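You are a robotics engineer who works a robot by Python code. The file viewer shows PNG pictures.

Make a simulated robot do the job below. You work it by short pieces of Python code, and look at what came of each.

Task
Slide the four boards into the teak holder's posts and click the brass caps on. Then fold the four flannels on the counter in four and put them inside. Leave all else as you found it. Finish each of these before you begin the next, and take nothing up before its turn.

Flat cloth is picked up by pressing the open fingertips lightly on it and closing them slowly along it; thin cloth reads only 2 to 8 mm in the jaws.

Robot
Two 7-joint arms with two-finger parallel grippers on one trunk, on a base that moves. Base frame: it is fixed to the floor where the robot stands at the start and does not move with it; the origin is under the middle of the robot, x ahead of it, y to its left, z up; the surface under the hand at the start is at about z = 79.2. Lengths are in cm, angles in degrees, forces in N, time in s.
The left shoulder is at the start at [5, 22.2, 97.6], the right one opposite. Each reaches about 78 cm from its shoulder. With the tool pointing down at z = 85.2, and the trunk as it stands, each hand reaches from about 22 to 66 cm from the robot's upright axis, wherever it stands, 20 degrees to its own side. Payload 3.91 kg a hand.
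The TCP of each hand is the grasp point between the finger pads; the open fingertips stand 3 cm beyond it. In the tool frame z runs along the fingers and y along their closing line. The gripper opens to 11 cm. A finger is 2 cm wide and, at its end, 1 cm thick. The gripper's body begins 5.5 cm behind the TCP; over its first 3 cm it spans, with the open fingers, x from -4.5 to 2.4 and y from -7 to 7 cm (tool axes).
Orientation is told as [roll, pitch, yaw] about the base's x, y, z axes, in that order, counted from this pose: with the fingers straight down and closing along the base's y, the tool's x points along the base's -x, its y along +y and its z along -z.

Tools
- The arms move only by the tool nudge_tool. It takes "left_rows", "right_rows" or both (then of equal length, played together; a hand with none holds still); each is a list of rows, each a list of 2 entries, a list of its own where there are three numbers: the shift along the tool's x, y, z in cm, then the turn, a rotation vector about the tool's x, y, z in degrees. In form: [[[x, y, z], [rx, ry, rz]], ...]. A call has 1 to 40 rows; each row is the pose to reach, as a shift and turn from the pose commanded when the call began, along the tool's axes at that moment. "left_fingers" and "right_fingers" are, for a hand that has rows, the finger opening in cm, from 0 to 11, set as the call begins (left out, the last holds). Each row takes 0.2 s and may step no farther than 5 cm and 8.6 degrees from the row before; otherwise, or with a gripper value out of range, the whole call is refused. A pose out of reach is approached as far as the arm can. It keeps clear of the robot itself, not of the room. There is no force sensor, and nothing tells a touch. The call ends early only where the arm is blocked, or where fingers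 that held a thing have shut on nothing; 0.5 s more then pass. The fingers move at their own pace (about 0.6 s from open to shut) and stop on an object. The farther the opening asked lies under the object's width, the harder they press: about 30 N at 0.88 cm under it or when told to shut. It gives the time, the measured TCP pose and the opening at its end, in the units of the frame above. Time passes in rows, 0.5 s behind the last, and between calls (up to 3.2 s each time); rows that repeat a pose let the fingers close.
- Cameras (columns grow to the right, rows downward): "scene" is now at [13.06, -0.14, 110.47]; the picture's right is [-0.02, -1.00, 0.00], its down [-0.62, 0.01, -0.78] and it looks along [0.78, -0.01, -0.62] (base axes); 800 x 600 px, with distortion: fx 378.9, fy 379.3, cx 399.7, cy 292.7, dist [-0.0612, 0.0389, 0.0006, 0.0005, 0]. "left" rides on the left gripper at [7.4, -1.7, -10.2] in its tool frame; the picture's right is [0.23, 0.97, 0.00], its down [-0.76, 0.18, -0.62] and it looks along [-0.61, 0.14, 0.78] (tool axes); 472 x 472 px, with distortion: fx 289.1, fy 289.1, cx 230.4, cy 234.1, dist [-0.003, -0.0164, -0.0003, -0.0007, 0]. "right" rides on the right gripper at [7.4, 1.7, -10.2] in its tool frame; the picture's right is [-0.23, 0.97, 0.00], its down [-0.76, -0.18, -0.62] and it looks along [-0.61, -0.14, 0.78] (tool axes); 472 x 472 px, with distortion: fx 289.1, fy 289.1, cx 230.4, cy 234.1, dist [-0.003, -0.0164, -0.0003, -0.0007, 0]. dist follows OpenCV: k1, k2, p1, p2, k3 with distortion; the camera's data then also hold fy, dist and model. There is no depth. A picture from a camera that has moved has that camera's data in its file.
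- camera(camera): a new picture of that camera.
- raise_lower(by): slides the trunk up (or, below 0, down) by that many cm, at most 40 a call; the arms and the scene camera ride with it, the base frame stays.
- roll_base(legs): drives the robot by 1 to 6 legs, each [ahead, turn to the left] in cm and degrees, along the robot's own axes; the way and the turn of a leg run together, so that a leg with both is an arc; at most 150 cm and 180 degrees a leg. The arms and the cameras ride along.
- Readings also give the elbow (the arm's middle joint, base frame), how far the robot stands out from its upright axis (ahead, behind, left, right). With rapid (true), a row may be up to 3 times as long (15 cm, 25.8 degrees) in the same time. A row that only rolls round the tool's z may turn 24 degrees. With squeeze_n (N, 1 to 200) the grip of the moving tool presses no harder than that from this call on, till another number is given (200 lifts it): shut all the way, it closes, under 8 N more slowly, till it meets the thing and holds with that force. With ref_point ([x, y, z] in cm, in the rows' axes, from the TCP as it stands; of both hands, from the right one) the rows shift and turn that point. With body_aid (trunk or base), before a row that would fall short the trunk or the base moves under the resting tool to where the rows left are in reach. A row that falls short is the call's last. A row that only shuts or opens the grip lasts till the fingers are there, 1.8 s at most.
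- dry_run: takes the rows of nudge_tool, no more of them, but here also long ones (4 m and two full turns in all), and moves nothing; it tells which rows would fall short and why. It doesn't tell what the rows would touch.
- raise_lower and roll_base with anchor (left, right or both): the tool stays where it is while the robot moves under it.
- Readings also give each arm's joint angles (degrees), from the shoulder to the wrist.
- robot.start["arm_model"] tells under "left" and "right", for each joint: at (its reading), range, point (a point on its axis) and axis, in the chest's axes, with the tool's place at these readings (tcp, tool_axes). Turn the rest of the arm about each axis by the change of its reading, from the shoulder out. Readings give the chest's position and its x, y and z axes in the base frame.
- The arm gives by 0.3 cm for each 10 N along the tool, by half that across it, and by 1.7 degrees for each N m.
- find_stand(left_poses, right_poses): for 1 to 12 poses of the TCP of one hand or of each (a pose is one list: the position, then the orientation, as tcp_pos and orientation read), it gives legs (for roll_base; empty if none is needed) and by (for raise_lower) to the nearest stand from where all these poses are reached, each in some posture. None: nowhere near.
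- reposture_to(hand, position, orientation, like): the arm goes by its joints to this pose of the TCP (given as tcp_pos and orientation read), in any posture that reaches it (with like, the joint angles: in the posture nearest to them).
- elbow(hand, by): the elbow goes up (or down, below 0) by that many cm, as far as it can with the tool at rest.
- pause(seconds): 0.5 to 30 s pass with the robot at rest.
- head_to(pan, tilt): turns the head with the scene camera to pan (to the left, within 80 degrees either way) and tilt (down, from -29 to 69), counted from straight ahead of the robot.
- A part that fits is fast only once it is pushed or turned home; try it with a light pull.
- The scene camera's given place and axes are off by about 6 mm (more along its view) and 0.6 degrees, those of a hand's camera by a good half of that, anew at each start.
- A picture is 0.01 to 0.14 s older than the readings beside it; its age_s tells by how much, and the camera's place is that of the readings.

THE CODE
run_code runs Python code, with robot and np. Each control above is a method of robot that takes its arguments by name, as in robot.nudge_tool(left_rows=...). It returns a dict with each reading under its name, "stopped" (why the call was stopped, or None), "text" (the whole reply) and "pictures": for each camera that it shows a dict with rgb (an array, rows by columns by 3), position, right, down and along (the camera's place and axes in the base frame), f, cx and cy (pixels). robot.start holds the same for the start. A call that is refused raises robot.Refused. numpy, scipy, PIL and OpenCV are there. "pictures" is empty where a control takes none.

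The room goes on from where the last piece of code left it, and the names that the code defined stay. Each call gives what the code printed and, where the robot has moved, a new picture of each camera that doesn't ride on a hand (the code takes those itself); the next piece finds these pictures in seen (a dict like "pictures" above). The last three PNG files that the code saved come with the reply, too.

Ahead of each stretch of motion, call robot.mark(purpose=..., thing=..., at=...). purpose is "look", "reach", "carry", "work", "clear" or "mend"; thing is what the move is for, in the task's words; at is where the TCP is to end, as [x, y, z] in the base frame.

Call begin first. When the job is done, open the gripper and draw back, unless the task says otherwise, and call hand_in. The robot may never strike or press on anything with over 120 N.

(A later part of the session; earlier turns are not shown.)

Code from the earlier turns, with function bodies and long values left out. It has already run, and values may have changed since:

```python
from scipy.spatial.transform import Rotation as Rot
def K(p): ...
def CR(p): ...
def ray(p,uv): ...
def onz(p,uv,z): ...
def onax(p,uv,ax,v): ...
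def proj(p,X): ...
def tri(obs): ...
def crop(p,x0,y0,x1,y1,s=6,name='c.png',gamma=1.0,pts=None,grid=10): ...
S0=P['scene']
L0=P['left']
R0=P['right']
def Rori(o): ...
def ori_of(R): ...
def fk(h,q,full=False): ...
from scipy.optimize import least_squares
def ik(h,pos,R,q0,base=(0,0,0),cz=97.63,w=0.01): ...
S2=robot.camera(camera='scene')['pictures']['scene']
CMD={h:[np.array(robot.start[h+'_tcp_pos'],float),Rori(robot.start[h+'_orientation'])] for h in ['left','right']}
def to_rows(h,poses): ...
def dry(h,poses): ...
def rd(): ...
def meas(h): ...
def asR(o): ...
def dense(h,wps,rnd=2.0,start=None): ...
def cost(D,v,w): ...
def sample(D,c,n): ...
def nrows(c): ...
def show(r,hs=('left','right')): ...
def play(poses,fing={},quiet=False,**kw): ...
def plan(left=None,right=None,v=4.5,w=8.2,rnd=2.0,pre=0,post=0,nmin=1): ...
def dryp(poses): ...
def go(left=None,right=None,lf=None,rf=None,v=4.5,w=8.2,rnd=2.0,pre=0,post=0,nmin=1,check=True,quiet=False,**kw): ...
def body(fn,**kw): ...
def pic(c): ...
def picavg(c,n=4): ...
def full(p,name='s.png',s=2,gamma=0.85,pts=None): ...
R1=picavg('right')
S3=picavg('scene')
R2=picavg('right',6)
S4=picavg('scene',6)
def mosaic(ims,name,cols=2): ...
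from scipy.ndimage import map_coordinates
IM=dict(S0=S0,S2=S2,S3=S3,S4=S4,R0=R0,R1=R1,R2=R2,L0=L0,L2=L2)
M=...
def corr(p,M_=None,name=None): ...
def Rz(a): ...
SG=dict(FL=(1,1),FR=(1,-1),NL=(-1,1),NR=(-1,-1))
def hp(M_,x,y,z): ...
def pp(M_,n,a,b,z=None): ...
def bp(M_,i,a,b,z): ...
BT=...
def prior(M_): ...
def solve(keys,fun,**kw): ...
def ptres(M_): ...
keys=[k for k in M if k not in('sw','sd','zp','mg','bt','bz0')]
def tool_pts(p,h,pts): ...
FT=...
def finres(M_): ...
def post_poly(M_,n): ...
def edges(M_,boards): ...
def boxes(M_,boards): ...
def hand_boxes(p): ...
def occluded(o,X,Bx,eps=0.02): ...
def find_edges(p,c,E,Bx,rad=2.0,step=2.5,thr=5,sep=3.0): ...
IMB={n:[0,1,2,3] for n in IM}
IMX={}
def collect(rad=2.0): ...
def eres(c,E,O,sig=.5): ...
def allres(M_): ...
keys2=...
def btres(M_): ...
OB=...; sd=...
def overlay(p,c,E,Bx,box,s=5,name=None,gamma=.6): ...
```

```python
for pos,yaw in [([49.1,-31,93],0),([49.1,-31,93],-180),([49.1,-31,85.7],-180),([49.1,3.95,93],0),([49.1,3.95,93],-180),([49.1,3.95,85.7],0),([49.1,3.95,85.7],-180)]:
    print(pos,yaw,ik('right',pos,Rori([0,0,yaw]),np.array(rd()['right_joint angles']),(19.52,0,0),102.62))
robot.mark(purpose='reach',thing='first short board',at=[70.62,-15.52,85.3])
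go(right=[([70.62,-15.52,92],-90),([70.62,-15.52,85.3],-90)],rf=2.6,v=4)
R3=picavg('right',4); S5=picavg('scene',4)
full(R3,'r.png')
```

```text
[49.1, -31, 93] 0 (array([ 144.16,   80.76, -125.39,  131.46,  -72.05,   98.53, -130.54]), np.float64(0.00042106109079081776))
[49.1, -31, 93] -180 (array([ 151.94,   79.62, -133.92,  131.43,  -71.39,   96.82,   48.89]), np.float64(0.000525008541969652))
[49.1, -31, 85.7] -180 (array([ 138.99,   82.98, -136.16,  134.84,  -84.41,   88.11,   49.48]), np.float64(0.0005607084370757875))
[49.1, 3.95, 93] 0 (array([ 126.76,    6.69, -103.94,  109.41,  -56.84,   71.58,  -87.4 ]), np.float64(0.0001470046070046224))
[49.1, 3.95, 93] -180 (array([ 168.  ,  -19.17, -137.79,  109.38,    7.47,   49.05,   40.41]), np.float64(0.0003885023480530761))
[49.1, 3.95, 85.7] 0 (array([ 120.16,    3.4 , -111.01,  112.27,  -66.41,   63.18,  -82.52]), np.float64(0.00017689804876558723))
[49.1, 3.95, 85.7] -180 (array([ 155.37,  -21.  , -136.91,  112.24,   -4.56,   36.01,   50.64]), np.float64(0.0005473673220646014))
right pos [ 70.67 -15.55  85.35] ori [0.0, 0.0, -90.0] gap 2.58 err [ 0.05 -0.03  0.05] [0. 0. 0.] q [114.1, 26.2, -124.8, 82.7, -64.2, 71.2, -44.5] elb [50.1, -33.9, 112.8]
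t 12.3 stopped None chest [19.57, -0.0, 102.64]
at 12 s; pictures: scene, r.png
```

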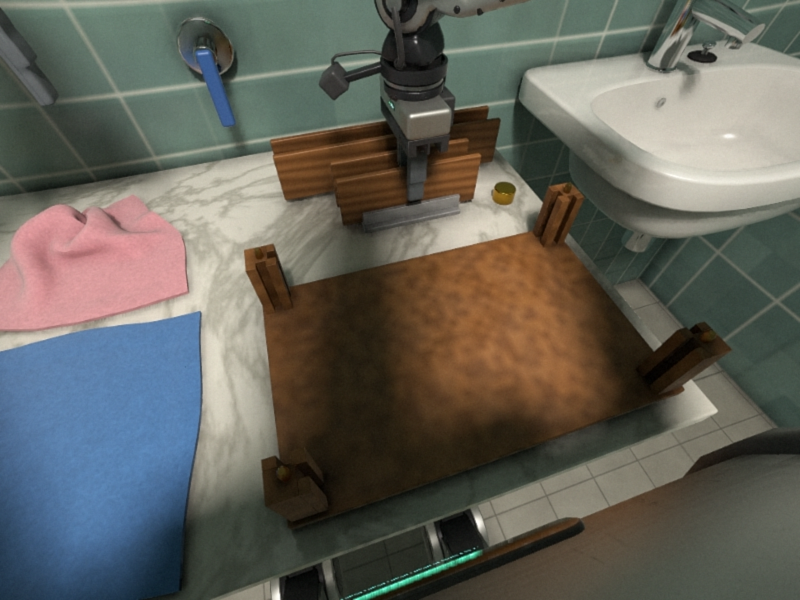

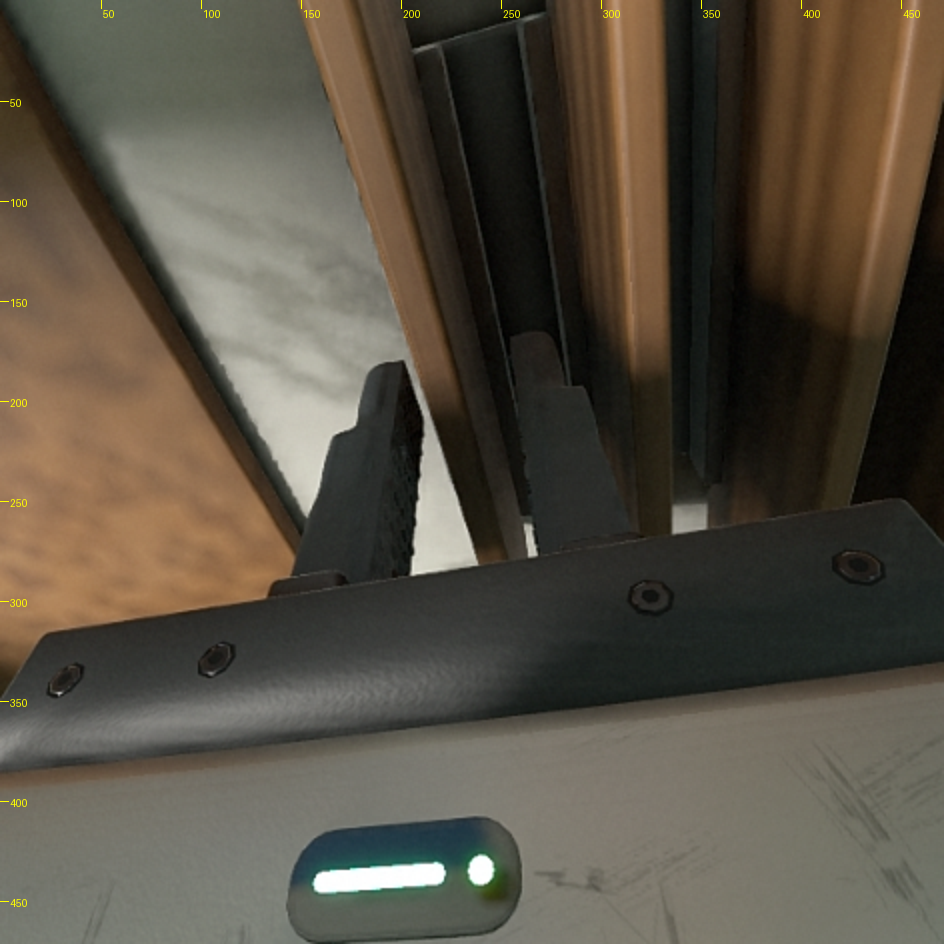

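```python
def addim(n,p,boards,extra=[]):
    IM[n]=p;IMB[n]=list(boards);IMX[n]=list(extra)
    for k in range(6): M[f'{n}_{k}']=0.
def refit(its=(2,1.5),keys=None):
    global OB
    for rad in its:
        OB=collect(rad); ks=keys or [k for k in M if k not in('bz0','zc') and not k.startswith('g_')]
        s,sd=solve(ks,lambda m:np.r_[allres(m),btres(m)],max_nfev=6)
    print({k:round(M[k],2) for k in ks if '_' not in k})
addim('R3',R3,[0,1,2,3]);addim('S5',S5,[0,1,2,3]); refit()
def grip(h,f=0,n=1,**kw):
    return play({h:[tuple(CMD[h])]*n},{h:f},**kw)
robot.mark(purpose='reach',thing='first short board',at=[70.62,-15.52,85.3])
grip('right',0)
G=meas('right'); print(G[0]-[M['b0x'],M['b0y'],M['bz']])
R4=picavg('right',4); S6=picavg('scene',4)
tgt=hp(M,0,-M['LY']/2,94.3); print(tgt)
robot.mark(purpose='carry',thing='first short board',at=[float(tgt[0]),float(tgt[1]),85.7])
go(right=[([70.62,-15.52,96.5],-90),([56,-22,97],-150),([tgt[0],tgt[1],96],-180+M['yaw']),(tgt,None)],v=4,rnd=3)
R5=picavg('right',6); S7=picavg('scene',8)
full(R5,'r.png'); crop(S7,480,130,780,400,5,'s.png',gamma=.6,grid=20)
```

```text
{'cx': 49.09, 'cy': -13.54, 'yaw': 0.07, 'LX': 21.0, 'LY': 34.95, 'w': 2.97, 'sw': 0.94, 'sd': 0.78, 'zt': 86.55, 'zp': 79.07, 'mg': 0.38, 'b0x': 70.64, 'b0y': -15.51, 'b0a': -0.02, 'b1x': 74.64, 'b1y': -15.53, 'b1a': 0.15, 'b2x': 78.66, 'b2y': -15.48, 'b2a': -0.02, 'b3x': 82.64, 'b3y': -15.49, 'b3a': 0.14, 'Ls': 19.25, 'Ll': 33.27, 'bt': 0.73, 'bz': 85.8, 'scene0': -0.45, 'scene1': 0.22, 'scene2': -0.47, 'scene3': 0.1, 'scene4': 0.04, 'scene5': 0.25, 'right0': -0.04, 'right1': 0.02, 'right2': -0.21, 'right3': -0.21, 'right4': -0.08, 'right5': -0.01, 'left0': -0.23, 'left1': 0.1, 'left2': -0.34, 'left3': -0.26, 'left4': 0.05, 'left5': -0.25, 'fw': 0.95, 'fz': 3.01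, 'fg': 0.09}
right pos [ 70.67 -15.55  85.34] ori [0.0, 0.0, -90.0] gap 0.75 err [ 0.05 -0.03  0.04] [0. 0. 0.] q [114.1, 26.2, -124.8, 82.7, -64.2, 71.2, -44.5] elb [50.1, -33.9, 112.8]
t 12.8 stopped None chest [19.57, -0.0, 102.64]
[ 0.03 -0.04 -0.46]
[ 49.11 -31.01  94.3 ]
right pos [ 49.08 -31.    94.32] ori [0.1, 0.1, 179.7] gap 0.75 err [-0.03  0.01  0.02] [-0.1  -0.1  -0.37] q [145.5, 80.0, -124.3, 130.7, -70.1, 100.1, 49.9] elb [29.3, -51.2, 107.7]
t 16.5 stopped None chest [19.56, -0.01, 102.72]
at 16 s; pictures: scene, r.png, s.png
```

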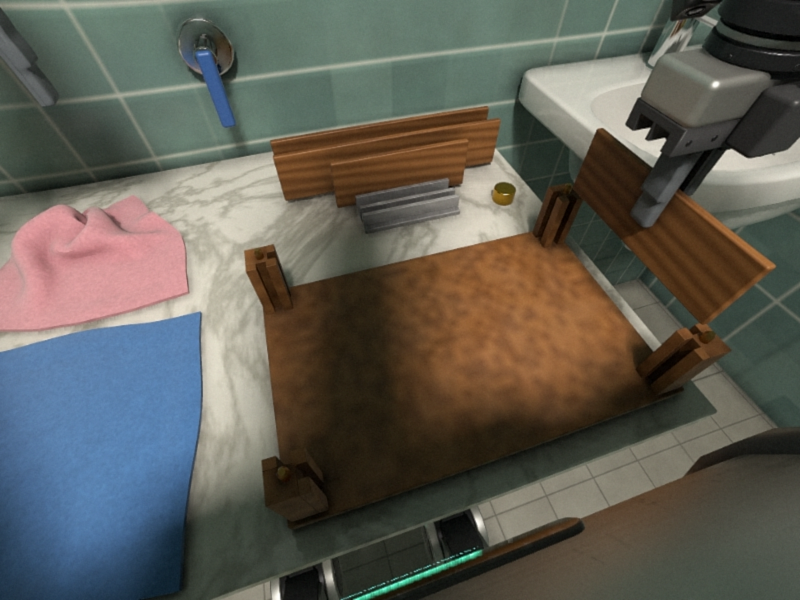

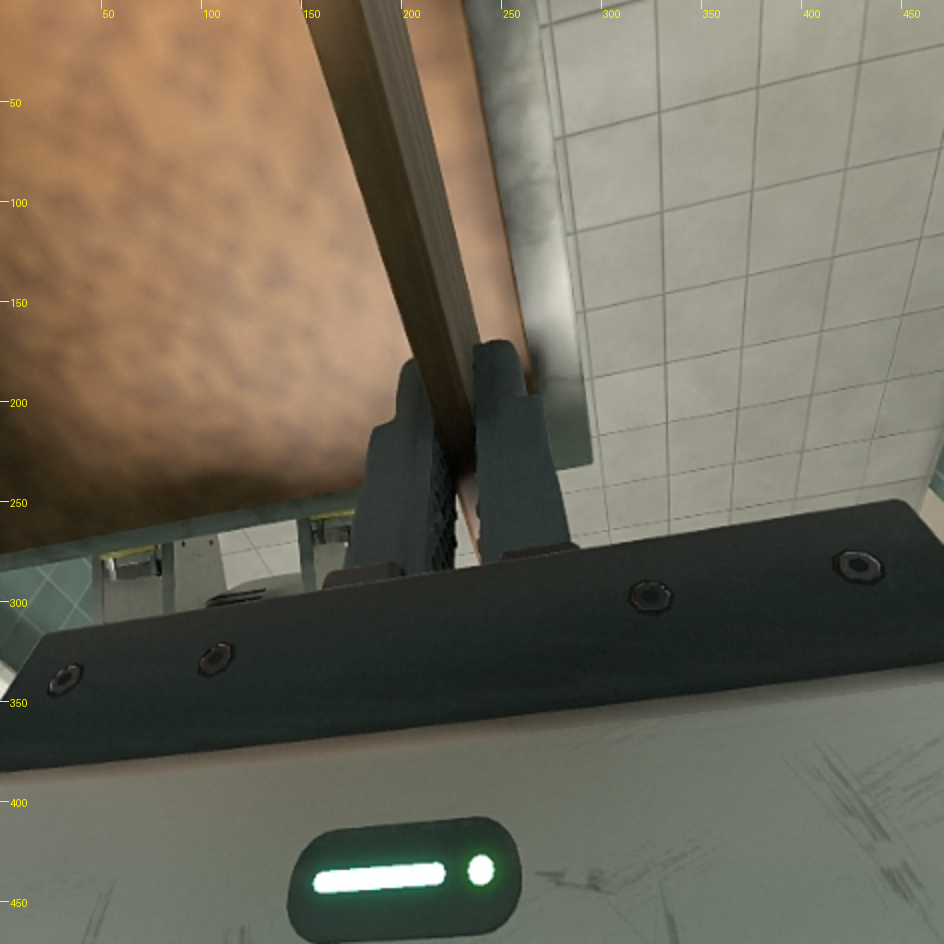

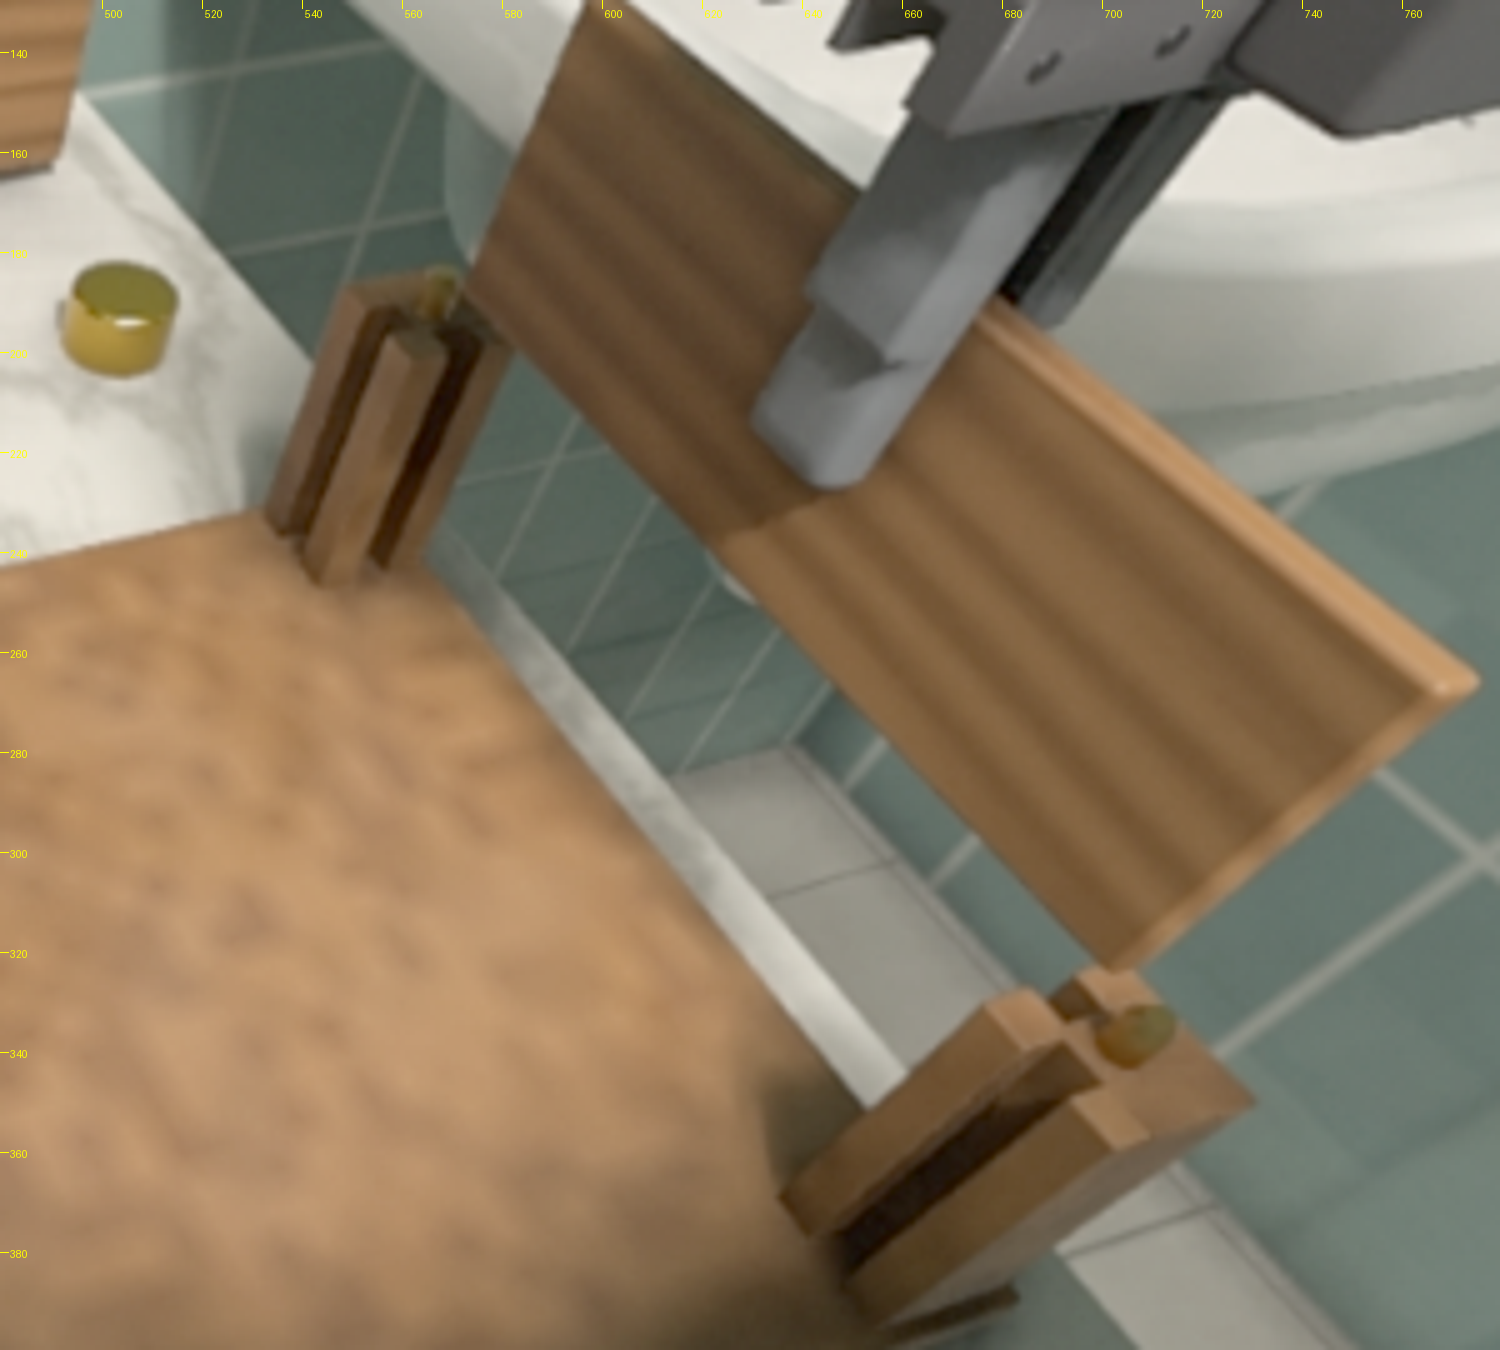

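```python
BH=7.05; BTH=0.76
def box_edges(c,hs,R):
    S=[(1,1),(1,-1),(-1,-1),(-1,1)];E=[]
    T=[c+R@(hs*[a,b,1]) for a,b in S];B=[c+R@(hs*[a,b,-1]) for a,b in S]
    for k in range(4): E+=[(T[k],T[(k+1)%4]),(B[k],B[(k+1)%4]),(T[k],B[k])]
    return np.array(E)
PLACED=[]
def held_fit(ps,h,L,z0,boards,view=None,sx=.08,sp=.3):
    # board centre in tool frame: (0,0,z0)+d
    r=ps[0]['rd'];P_=np.array(r[h+'_tcp_pos']);R=Rori(r[h+'_orientation'])
    def pose(x): return P_+R@(np.array([0,0,z0])+x[:3]),np.array([L+x[6],BTH+x[7],BH+x[8]])/2,R@Rot.from_rotvec(x[3:6],degrees=True).as_matrix()
    def cam(p,y):
        m=dict(M);m.update({f'T_{k}':y[k] for k in range(6)});return corr(p,m,'T')
    x=np.zeros(9+6*len(ps));EH=edges(M,boards);BX=boxes(M,boards)+PLACED
    for rad in(2.5,1.5,1.5):
        ob=[]
        for j,p in enumerate(ps):
            c=cam(p,x[9+6*j:15+6*j]);bx=BX+hand_boxes(p)+[pose(x)]
            ob.append((find_edges(p,c,EH,bx,rad),find_edges(p,c,box_edges(*pose(x)),bx,rad,sep=2.5)))
        def f(x):
            r=list(x[:9]/[sx*2,.1,.15,.4,sp,.25,.04,.05,.06]);EB=box_edges(*pose(x))
            for j,p in enumerate(ps):
                y=x[9+6*j:15+6*j];c=cam(p,y);r+=list(y/([.04]*3+[.05]*3 if p['cam']=='scene' else [.06]*3+[.1]*3))
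                if ob[j][0] is not None: r+=list(eres(c,EH,ob[j][0])*.7)
                if ob[j][1] is not None: r+=list(eres(c,EB,ob[j][1])*.7)
            return np.array(r)
        s=least_squares(f,x,max_nfev=10);x=s.x
    print('n',[[0 if o is None else len(o) for o in a] for a in ob],'board in tool',x[:9],'sd',np.sqrt(np.diag(np.linalg.inv(s.jac.T@s.jac)))[:6],'cam',x[9:])
    c,hs,Rb=pose(x);Rh=Rz(M['yaw']);o=np.array([M['cx'],M['cy'],M['zt']])
    for a in(1,-1): print('bottom end in holder frame',Rh.T@(c+Rb@(hs*[a,0,1])-o),'top',Rh.T@(c+Rb@(hs*[a,0,-1])-o))
    if view: overlay(ps[0],cam(ps[0],x[9:15]),np.r_[EH,box_edges(*pose(x))],BX+hand_boxes(ps[0])+[pose(x)],view,5 if view[2]-view[0]<=320 else 3,'a.png')
    return pose(x)
print('slots at x=+-',M['LX']/2,'y=+-',M['LY']/2,'bottoms',M['LX']/2-M['w']/2+M['sd'],M['LY']/2-M['w']/2+M['sd'])
B=held_fit([S7,R5],'right',19.25,-0.46+BH/2,[1,2,3],(520,115,790,400))
```

```text
slots at x=+- 10.498757113308619 y=+- 17.47694177626842 bottoms 9.793001473256895 16.771186136216695
n [[421, 63], [15, 13]] board in tool [ 0.01  0.09 -0.05  0.08 -0.12 -0.02 -0.    0.03 -0.05] sd [0.02 0.03 0.03 0.16 0.17 0.15] cam [ 0.01  0.03 -0.   -0.   -0.01  0.01  0.06 -0.   -0.02  0.02  0.08  0.06]
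bottom end in holder frame [  9.61 -17.62   1.26] top [  9.61 -17.61   8.26]
bottom end in holder frame [ -9.64 -17.5    1.26] top [ -9.64 -17.5    8.26]
at 16 s; pictures: a.png
```

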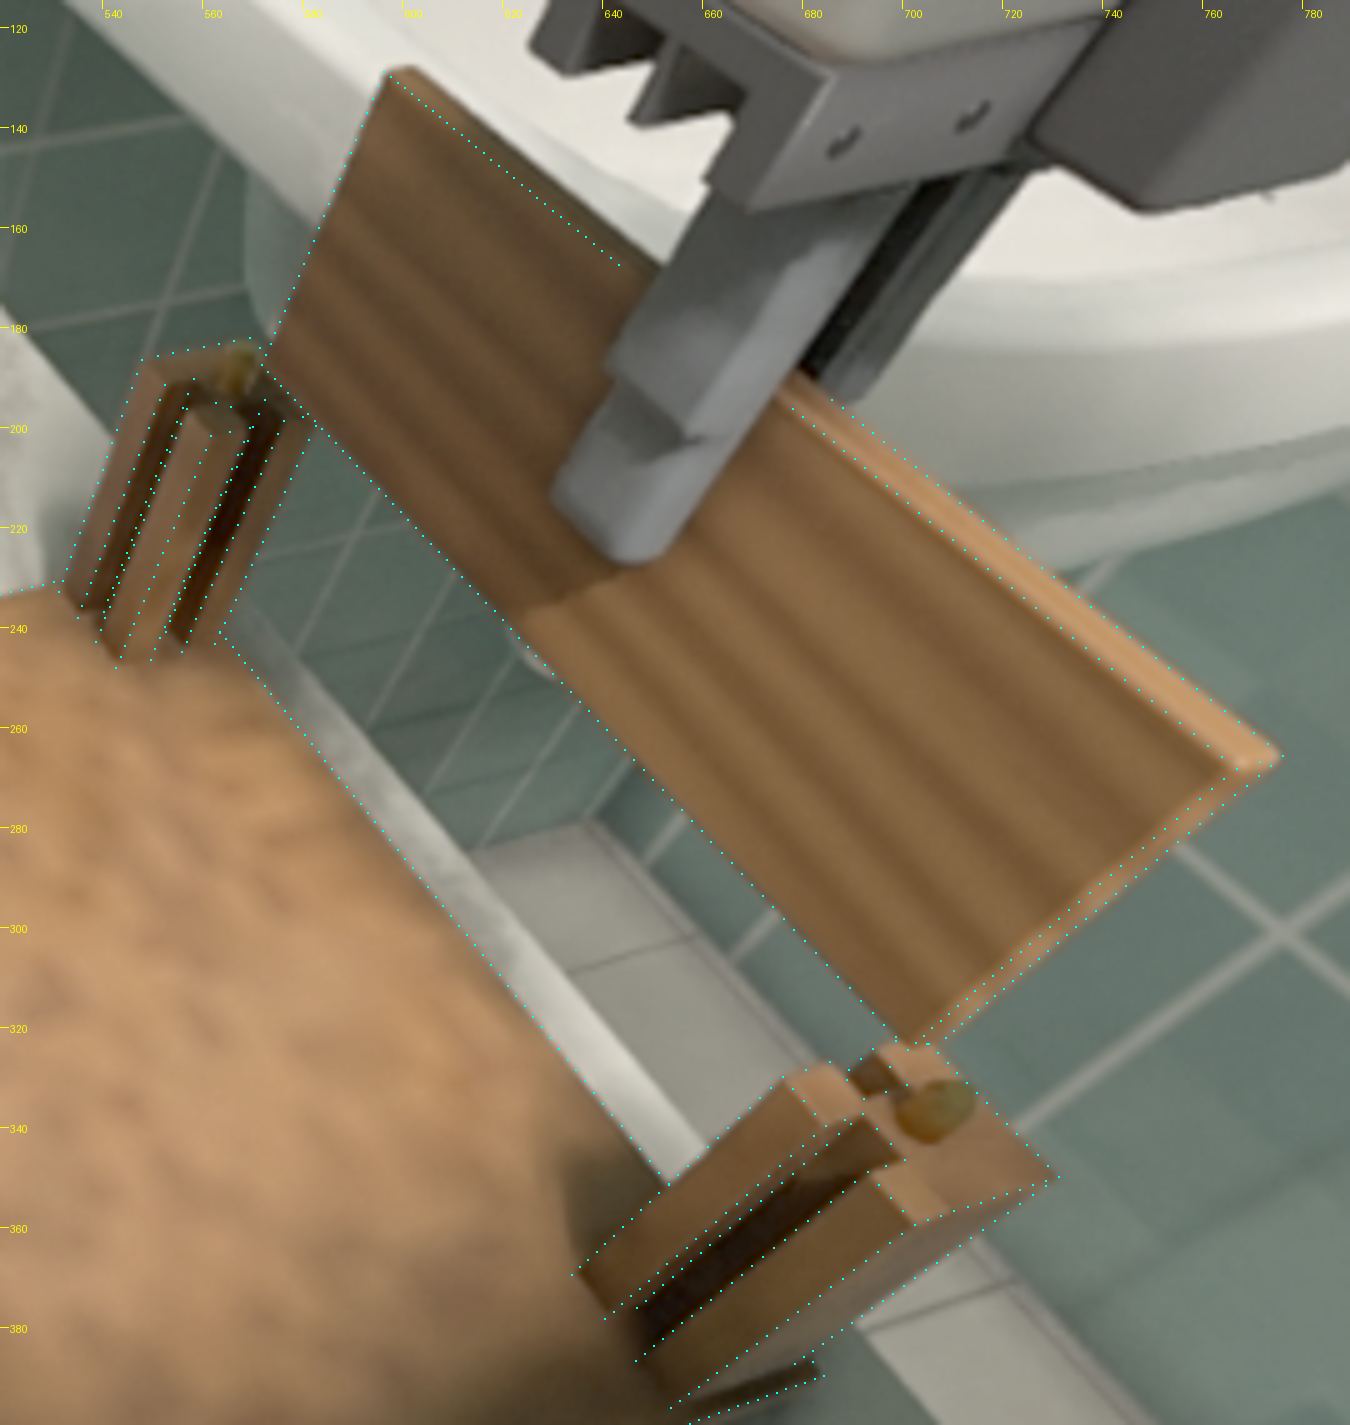

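```python
def rel(h,d=(0,0,0),yaw=0):
    return (CMD[h][0]+np.array(d,float),Rz(yaw)@CMD[h][1])
go(right=[rel('right',(0.02,0.06,-0.9),0.35)],v=0.6)
p,R=meas('right'); print(p,ori_of(R))
```

```text
right pos [ 49.11 -30.89  93.41] ori [0.1, 0.1, -179.8] gap 0.75 err [-0.02  0.06  0.01] [-0.1  -0.1  -0.22] q [144.2, 80.5, -124.8, 131.4, -71.5, 98.8, 49.5] elb [29.3, -51.3, 107.4]
t 17.2 stopped None chest [19.57, -0.01, 102.72]
[ 49.11 -30.89  93.41] [   0.1    0.1 -179.8]
at 17 s; pictures: scene
```

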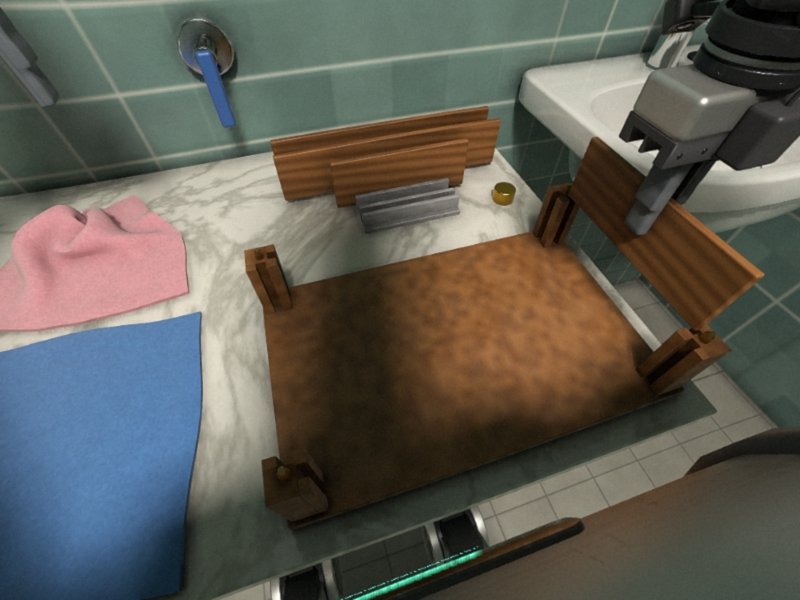

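```python
B=held_fit([picavg('scene',8),picavg('right',4)],'right',19.25,-0.46+BH/2,[1,2,3])
robot.mark(purpose='work',thing='first short board into the right posts',at=[49.12,-30.95,85.7])
go(right=[rel('right',(0,-0.02,-0.9),-0.05)],v=0.45)
S8=picavg('scene',8)
B=held_fit([S8,picavg('right',4)],'right',19.25,-0.46+BH/2,[1,2,3],(520,115,790,400),sp=1)
```

```text
n [[408, 62], [15, 13]] board in tool [ 0.02  0.07 -0.06  0.14 -0.11 -0.01 -0.    0.02 -0.06] sd [0.02 0.03 0.03 0.16 0.18 0.15] cam [-0.    0.02 -0.    0.   -0.01  0.02  0.06  0.01 -0.02 -0.    0.06  0.05]
bottom end in holder frame [  9.65 -17.4    0.36] top [  9.65 -17.41   7.35]
bottom end in holder frame [ -9.6  -17.45   0.36] top [ -9.6  -17.46   7.35]
right pos [ 49.12 -30.93  92.54] ori [0.1, 0.0, -179.8] gap 0.75 err [-0.01  0.04  0.04] [-0.1  -0.   -0.17] q [143.1, 81.0, -125.4, 132.0, -73.0, 97.9, 49.5] elb [29.3, -51.4, 107.0]
t 18.1 stopped None chest [19.57, -0.01, 102.72]
n [[407, 56], [14, 13]] board in tool [-0.02  0.02 -0.1   0.14  0.13  0.08 -0.01  0.01 -0.04] sd [0.02 0.03 0.03 0.16 0.25 0.16] cam [-0.    0.02 -0.01 -0.   -0.01  0.01 -0.    0.01 -0.   -0.01  0.   -0.01]
bottom end in holder frame [  9.62 -17.41  -0.45] top [  9.6  -17.42   6.55]
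bottom end in holder frame [ -9.62 -17.43  -0.5 ] top [ -9.64 -17.43   6.51]
at 18 s; pictures: scene, a.png
```

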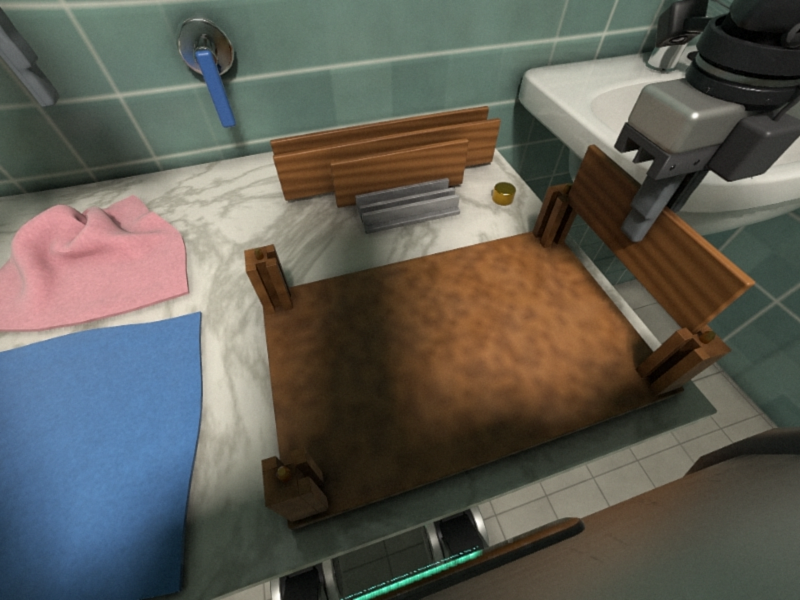

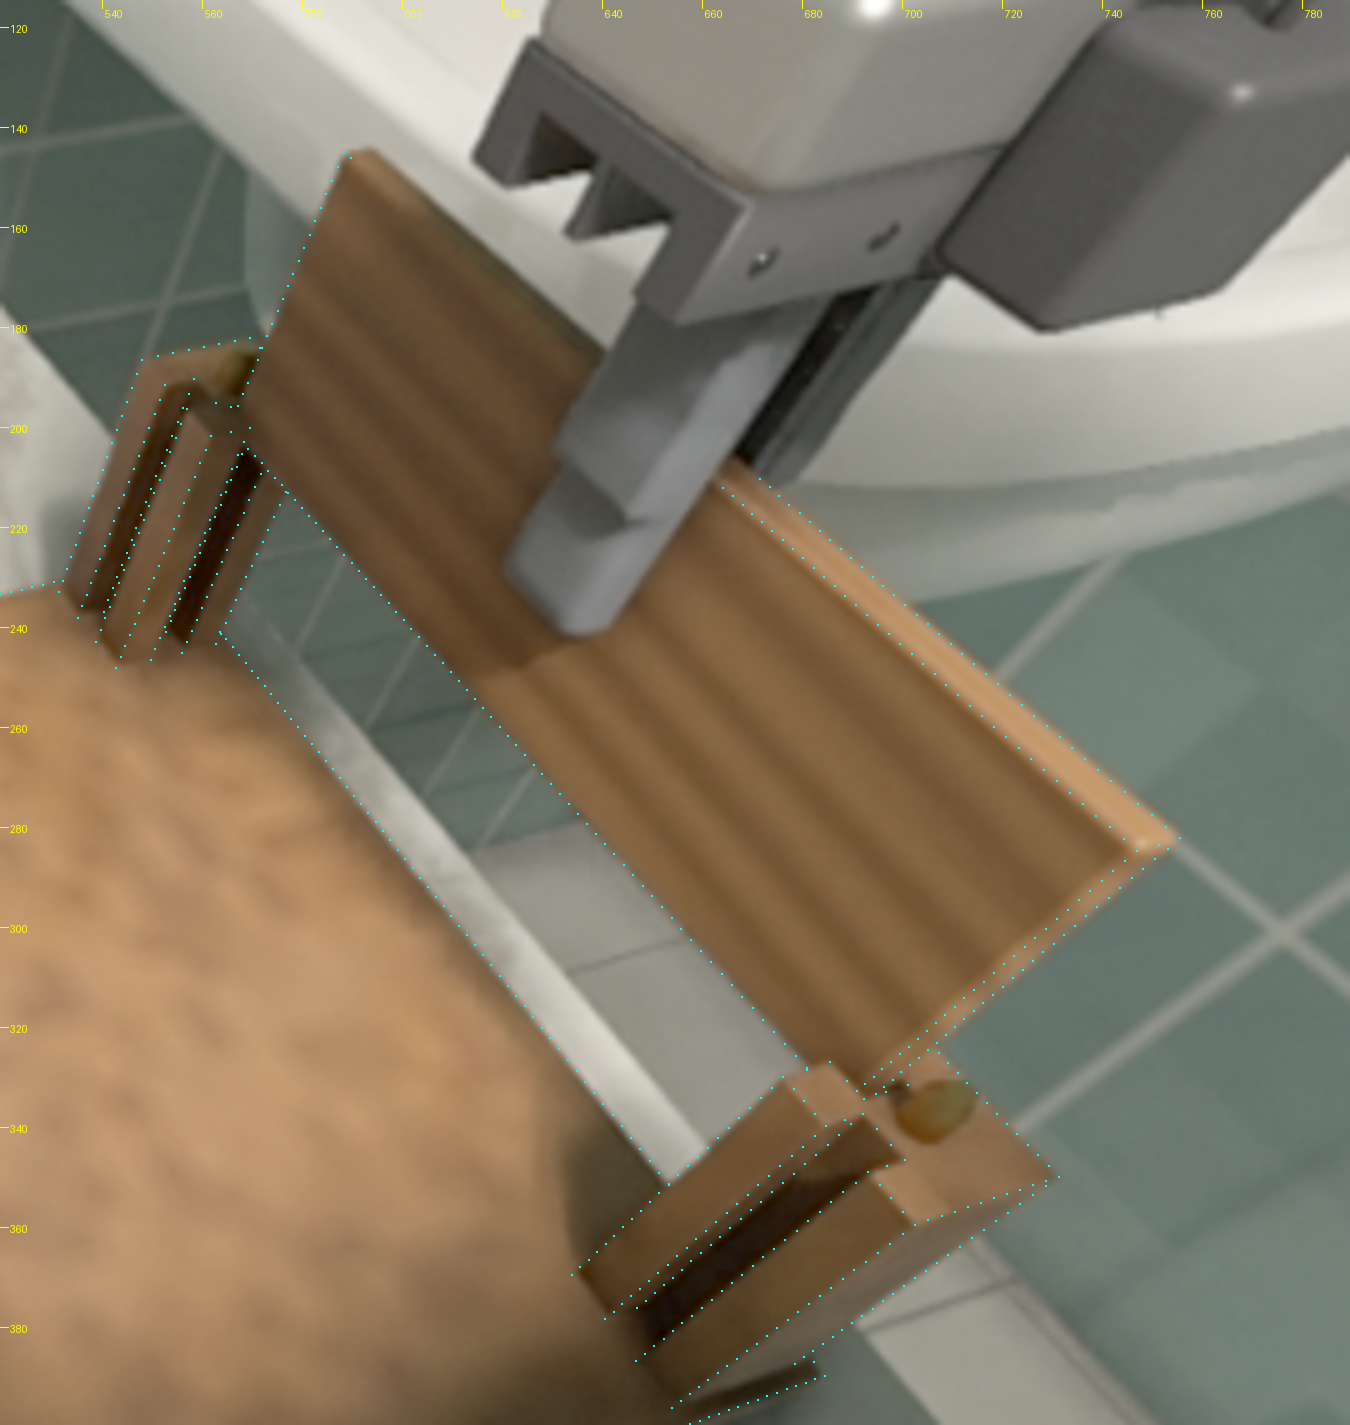

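```python
sk,e=tri([(corr(S0),(605,146)),(corr(S4),(527,69.5)),(corr(S3),(486,4))]);print(sk,e)
for uv in [(560,125),(600,165),(640,195),(680,200),(760,185)]: print(onz(corr(S4),uv,sk[2]))
if sk[2]<89:
    go(right=[(CMD['right'][0]*[1,1,0]+[0,-0.02,85.35],None)],v=1.3)
    S9=picavg('scene',8)
    B=held_fit([S9,picavg('right',4)],'right',19.25,-0.46+BH/2,[1,2,3],(520,150,790,420),sp=1)
```

```text
[ 93.5  -45.22  85.74] [array([ 1.1, -0.4]), array([ 0.1, -0.1]), array([-1.1,  0.8])]
[ 74.42 -39.92  85.74]
[ 63.95 -39.29  85.74]
[ 57.21 -40.11  85.74]
[ 55.02 -44.1   85.74]
[ 54.46 -55.58  85.74]
right pos [ 49.11 -30.95  85.73] ori [0.1, 0.1, -179.8] gap 0.75 err [-0.02  0.04  0.38] [-0.1  -0.1  -0.17] q [128.9, 83.9, -125.3, 135.0, -85.0, 89.8, 49.6] elb [29.0, -51.6, 104.6]
t 19.9 stopped None chest [19.53, 0.03, 102.55]
n [[388, 23], [6, 13]] board in tool [ 0.03  0.03 -0.09  0.09  0.12 -0.03  0.    0.01 -0.03] sd [0.11 0.03 0.04 0.17 0.36 0.18] cam [ 0.01  0.02  0.   -0.   -0.01  0.01 -0.    0.    0.    0.    0.01  0.01]
bottom end in holder frame [  9.67 -17.42  -7.26] top [  9.64 -17.42  -0.24]
bottom end in holder frame [ -9.58 -17.47  -7.34] top [ -9.61 -17.47  -0.32]
at 20 s; pictures: scene, a.png
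```

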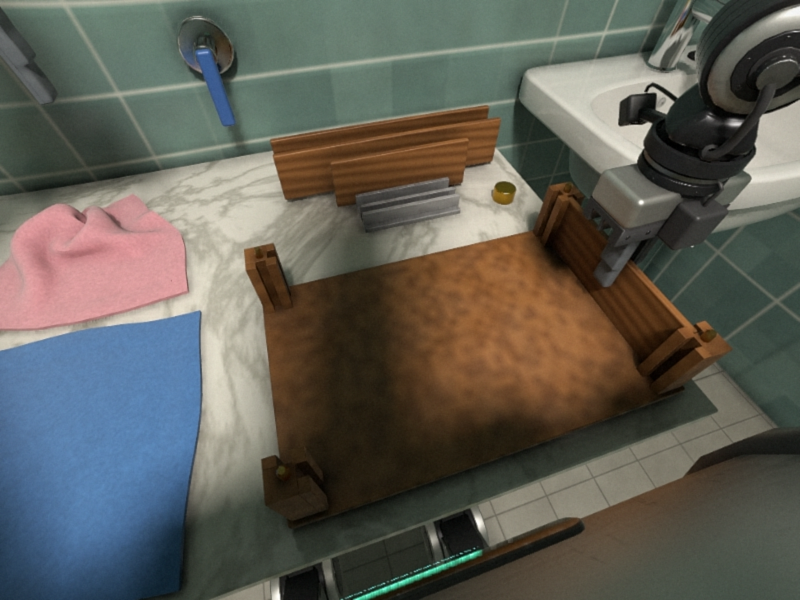

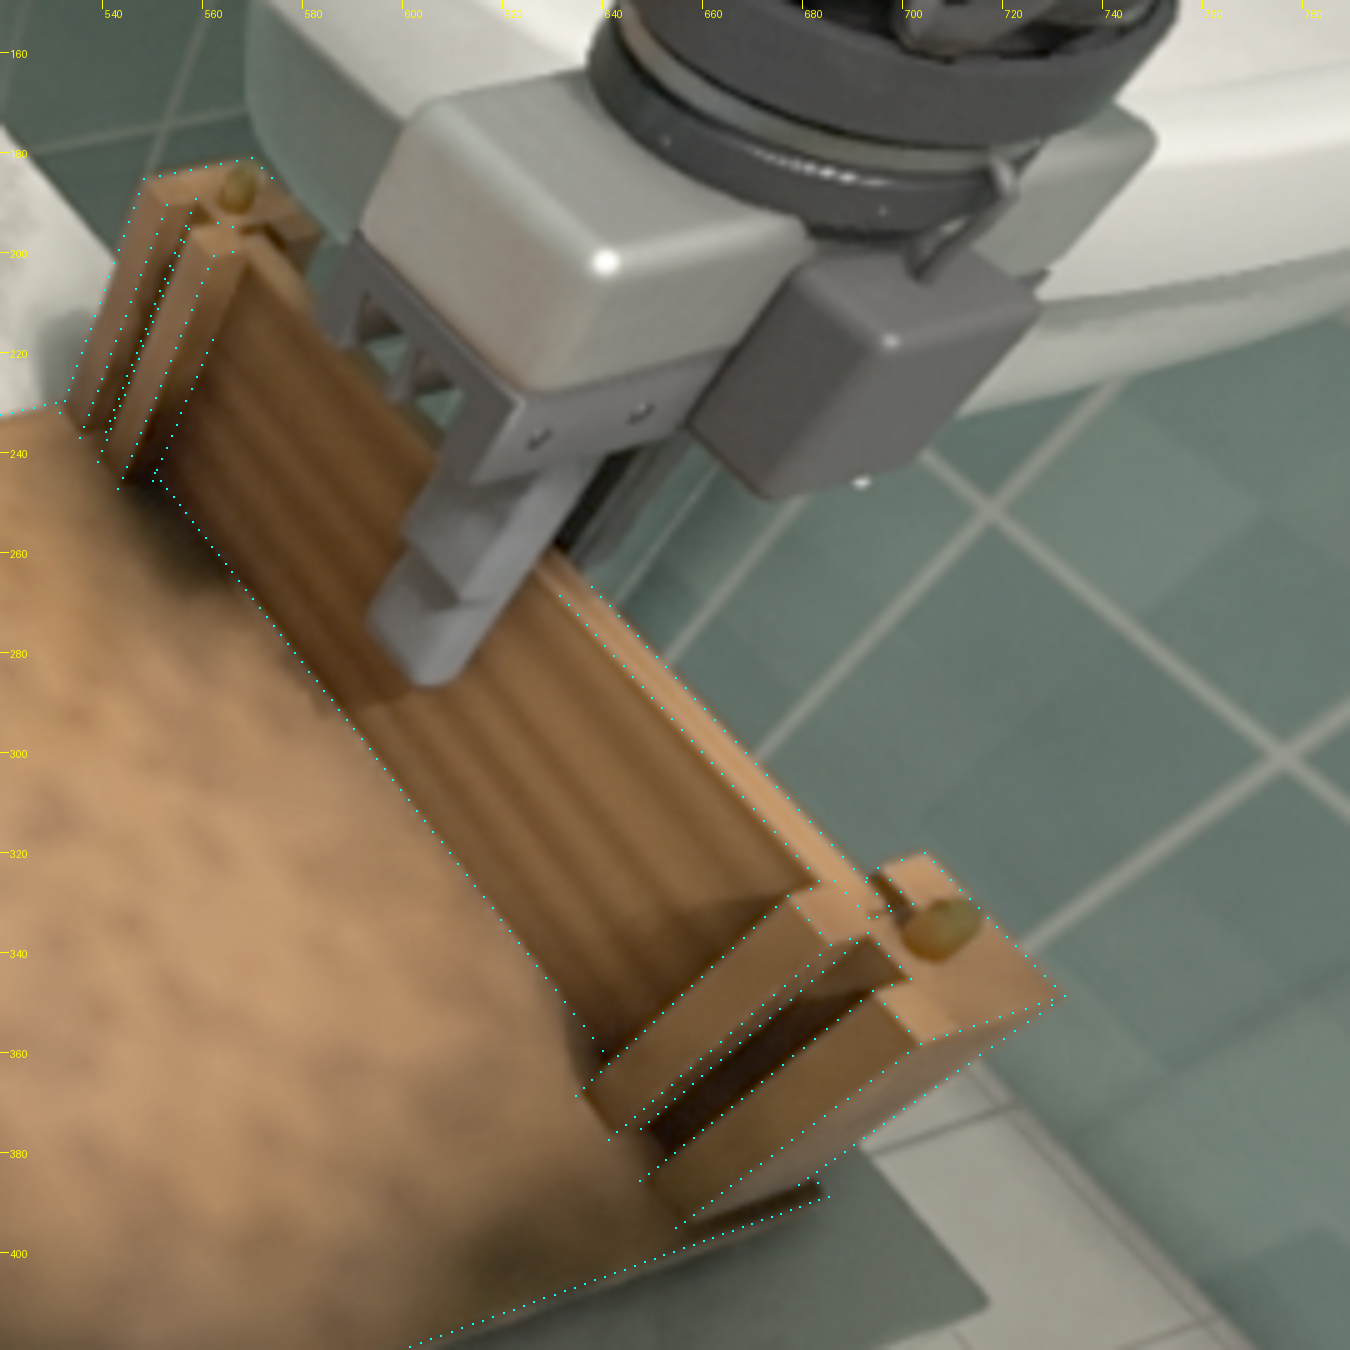

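```python
PLACED.append((hp(M,0,-M['LY']/2,82.75),np.array([19.25,.76,7.05])/2,Rz(M['yaw'])))
robot.mark(purpose='clear',thing='first short board',at=[49.1,-31,93])
p0=CMD['right'][0].copy()
grip('right',2.6,quiet=True)
robot.mark(purpose='reach',thing='second short board',at=[74.64,-15.53,85.3])
go(right=[([p0[0],p0[1],94],None),([74.62,-15.52,93.5],-90),([74.62,-15.52,85.3],-90)],v=4,rnd=2.5)
R6=picavg('right',4)
full(R6,'r.png')
```

```text
right pos [ 74.68 -15.52  85.36] ori [0.1, -0.2, -90.4] gap 2.64 err [0.06 0.   0.06] [-0.2 -0.1 -0.4] q [101.2, 24.9, -106.8, 68.8, -76.3, 82.8, -48.0] elb [52.0, -33.0, 107.6]
t 24.4 stopped None chest [19.56, 0.0, 102.71]
at 24 s; pictures: scene, r.png
```

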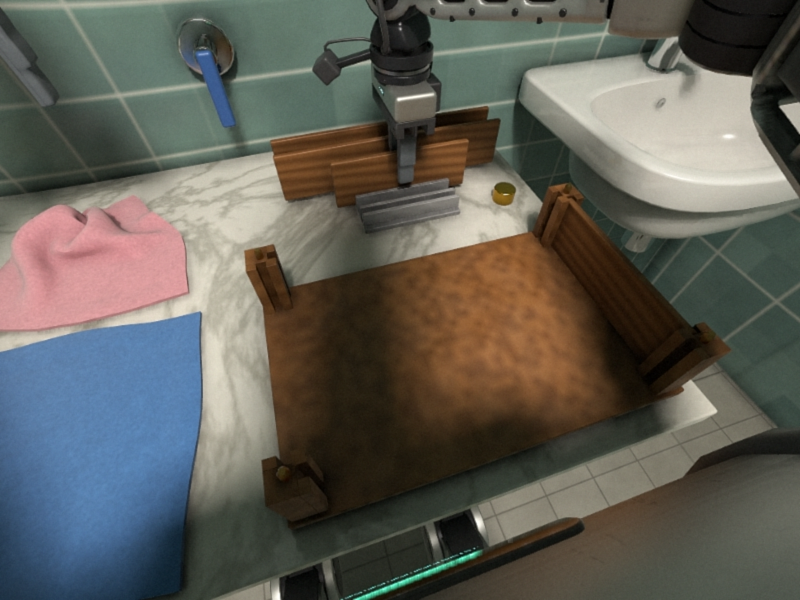

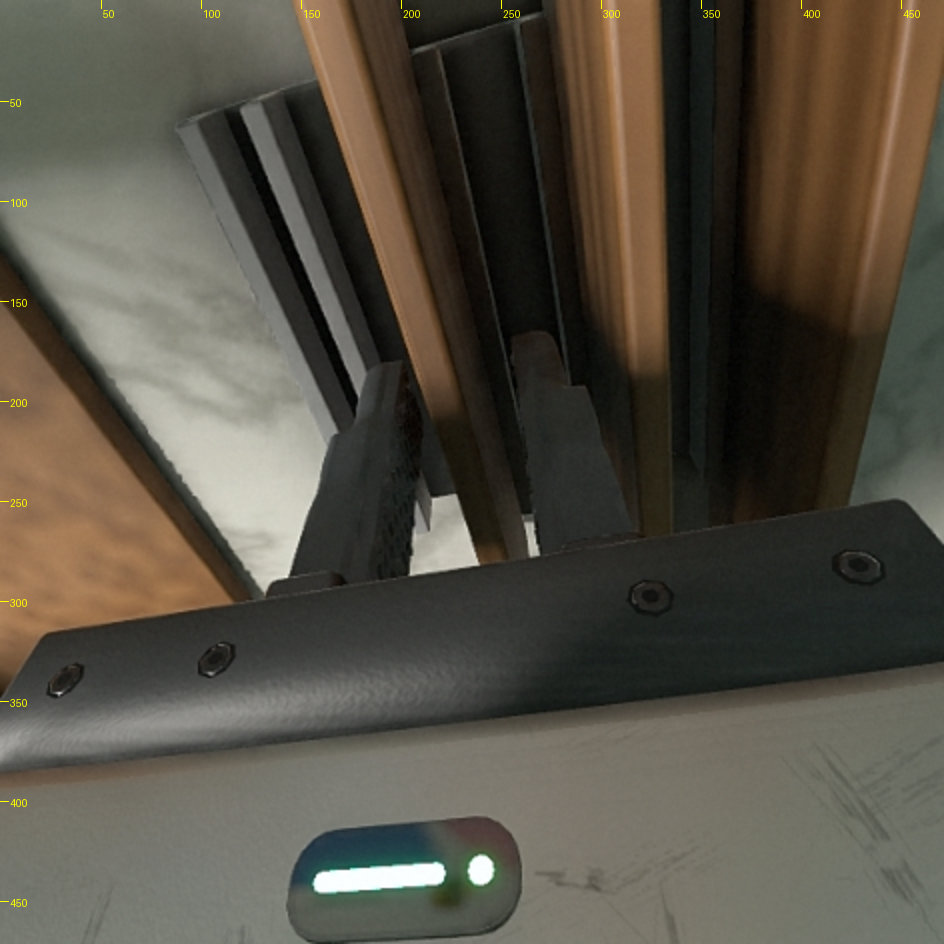

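```python
grip('right',0)
G=meas('right'); print(G[0]-[M['b1x'],M['b1y'],M['bz']])
tgt=hp(M,0,M['LY']/2,93.6); print(tgt)
robot.mark(purpose='carry',thing='second short board',at=[float(tgt[0]),float(tgt[1]),85.7])
go(right=[([74.62,-15.52,96.8],-90),([tgt[0],tgt[1],96.8],M['yaw']),(tgt,None)],v=4,rnd=2)
S10=picavg('scene',8);R7=picavg('right',4)
B=held_fit([S10,R7],'right',19.25,-0.52+BH/2,[2,3],(130,190,450,520))
full(R7,'r.png')
```

```text
right pos [ 74.68 -15.52  85.35] ori [0.1, -0.2, -90.4] gap 0.75 err [0.06 0.   0.05] [-0.2 -0.1 -0.4] q [101.2, 24.9, -106.8, 68.8, -76.3, 82.7, -48.0] elb [52.0, -33.0, 107.5]
t 24.9 stopped None chest [19.57, 0.0, 102.71]
[ 0.04  0.01 -0.45]
[49.07  3.94 93.6 ]
right pos [49.19  4.01 93.61] ori [0.3, 0.0, -0.3] gap 0.75 err [0.12 0.07 0.01] [ 0.3  -0.   -0.37] q [111.7, 8.7, -89.7, 109.0, -68.5, 86.2, -80.1] elb [52.2, -24.8, 113.6]
t 28.6 stopped None chest [19.56, 0.0, 102.63]
n [[308, 42], [15, 13]] board in tool [ 0.04 -0.04  0.01  0.01 -0.11 -0.17  0.   -0.   -0.02] sd [0.04 0.02 0.07 0.14 0.24 0.17] cam [ 0.    0.02  0.01 -0.01 -0.01  0.   -0.05 -0.02  0.01  0.02 -0.04 -0.01]
bottom end in holder frame [-9.54 17.57  0.51] top [-9.55 17.54  7.54]
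bottom end in holder frame [ 9.71 17.51  0.55] top [ 9.7  17.47  7.58]
at 29 s; pictures: scene, a.png, r.png
```

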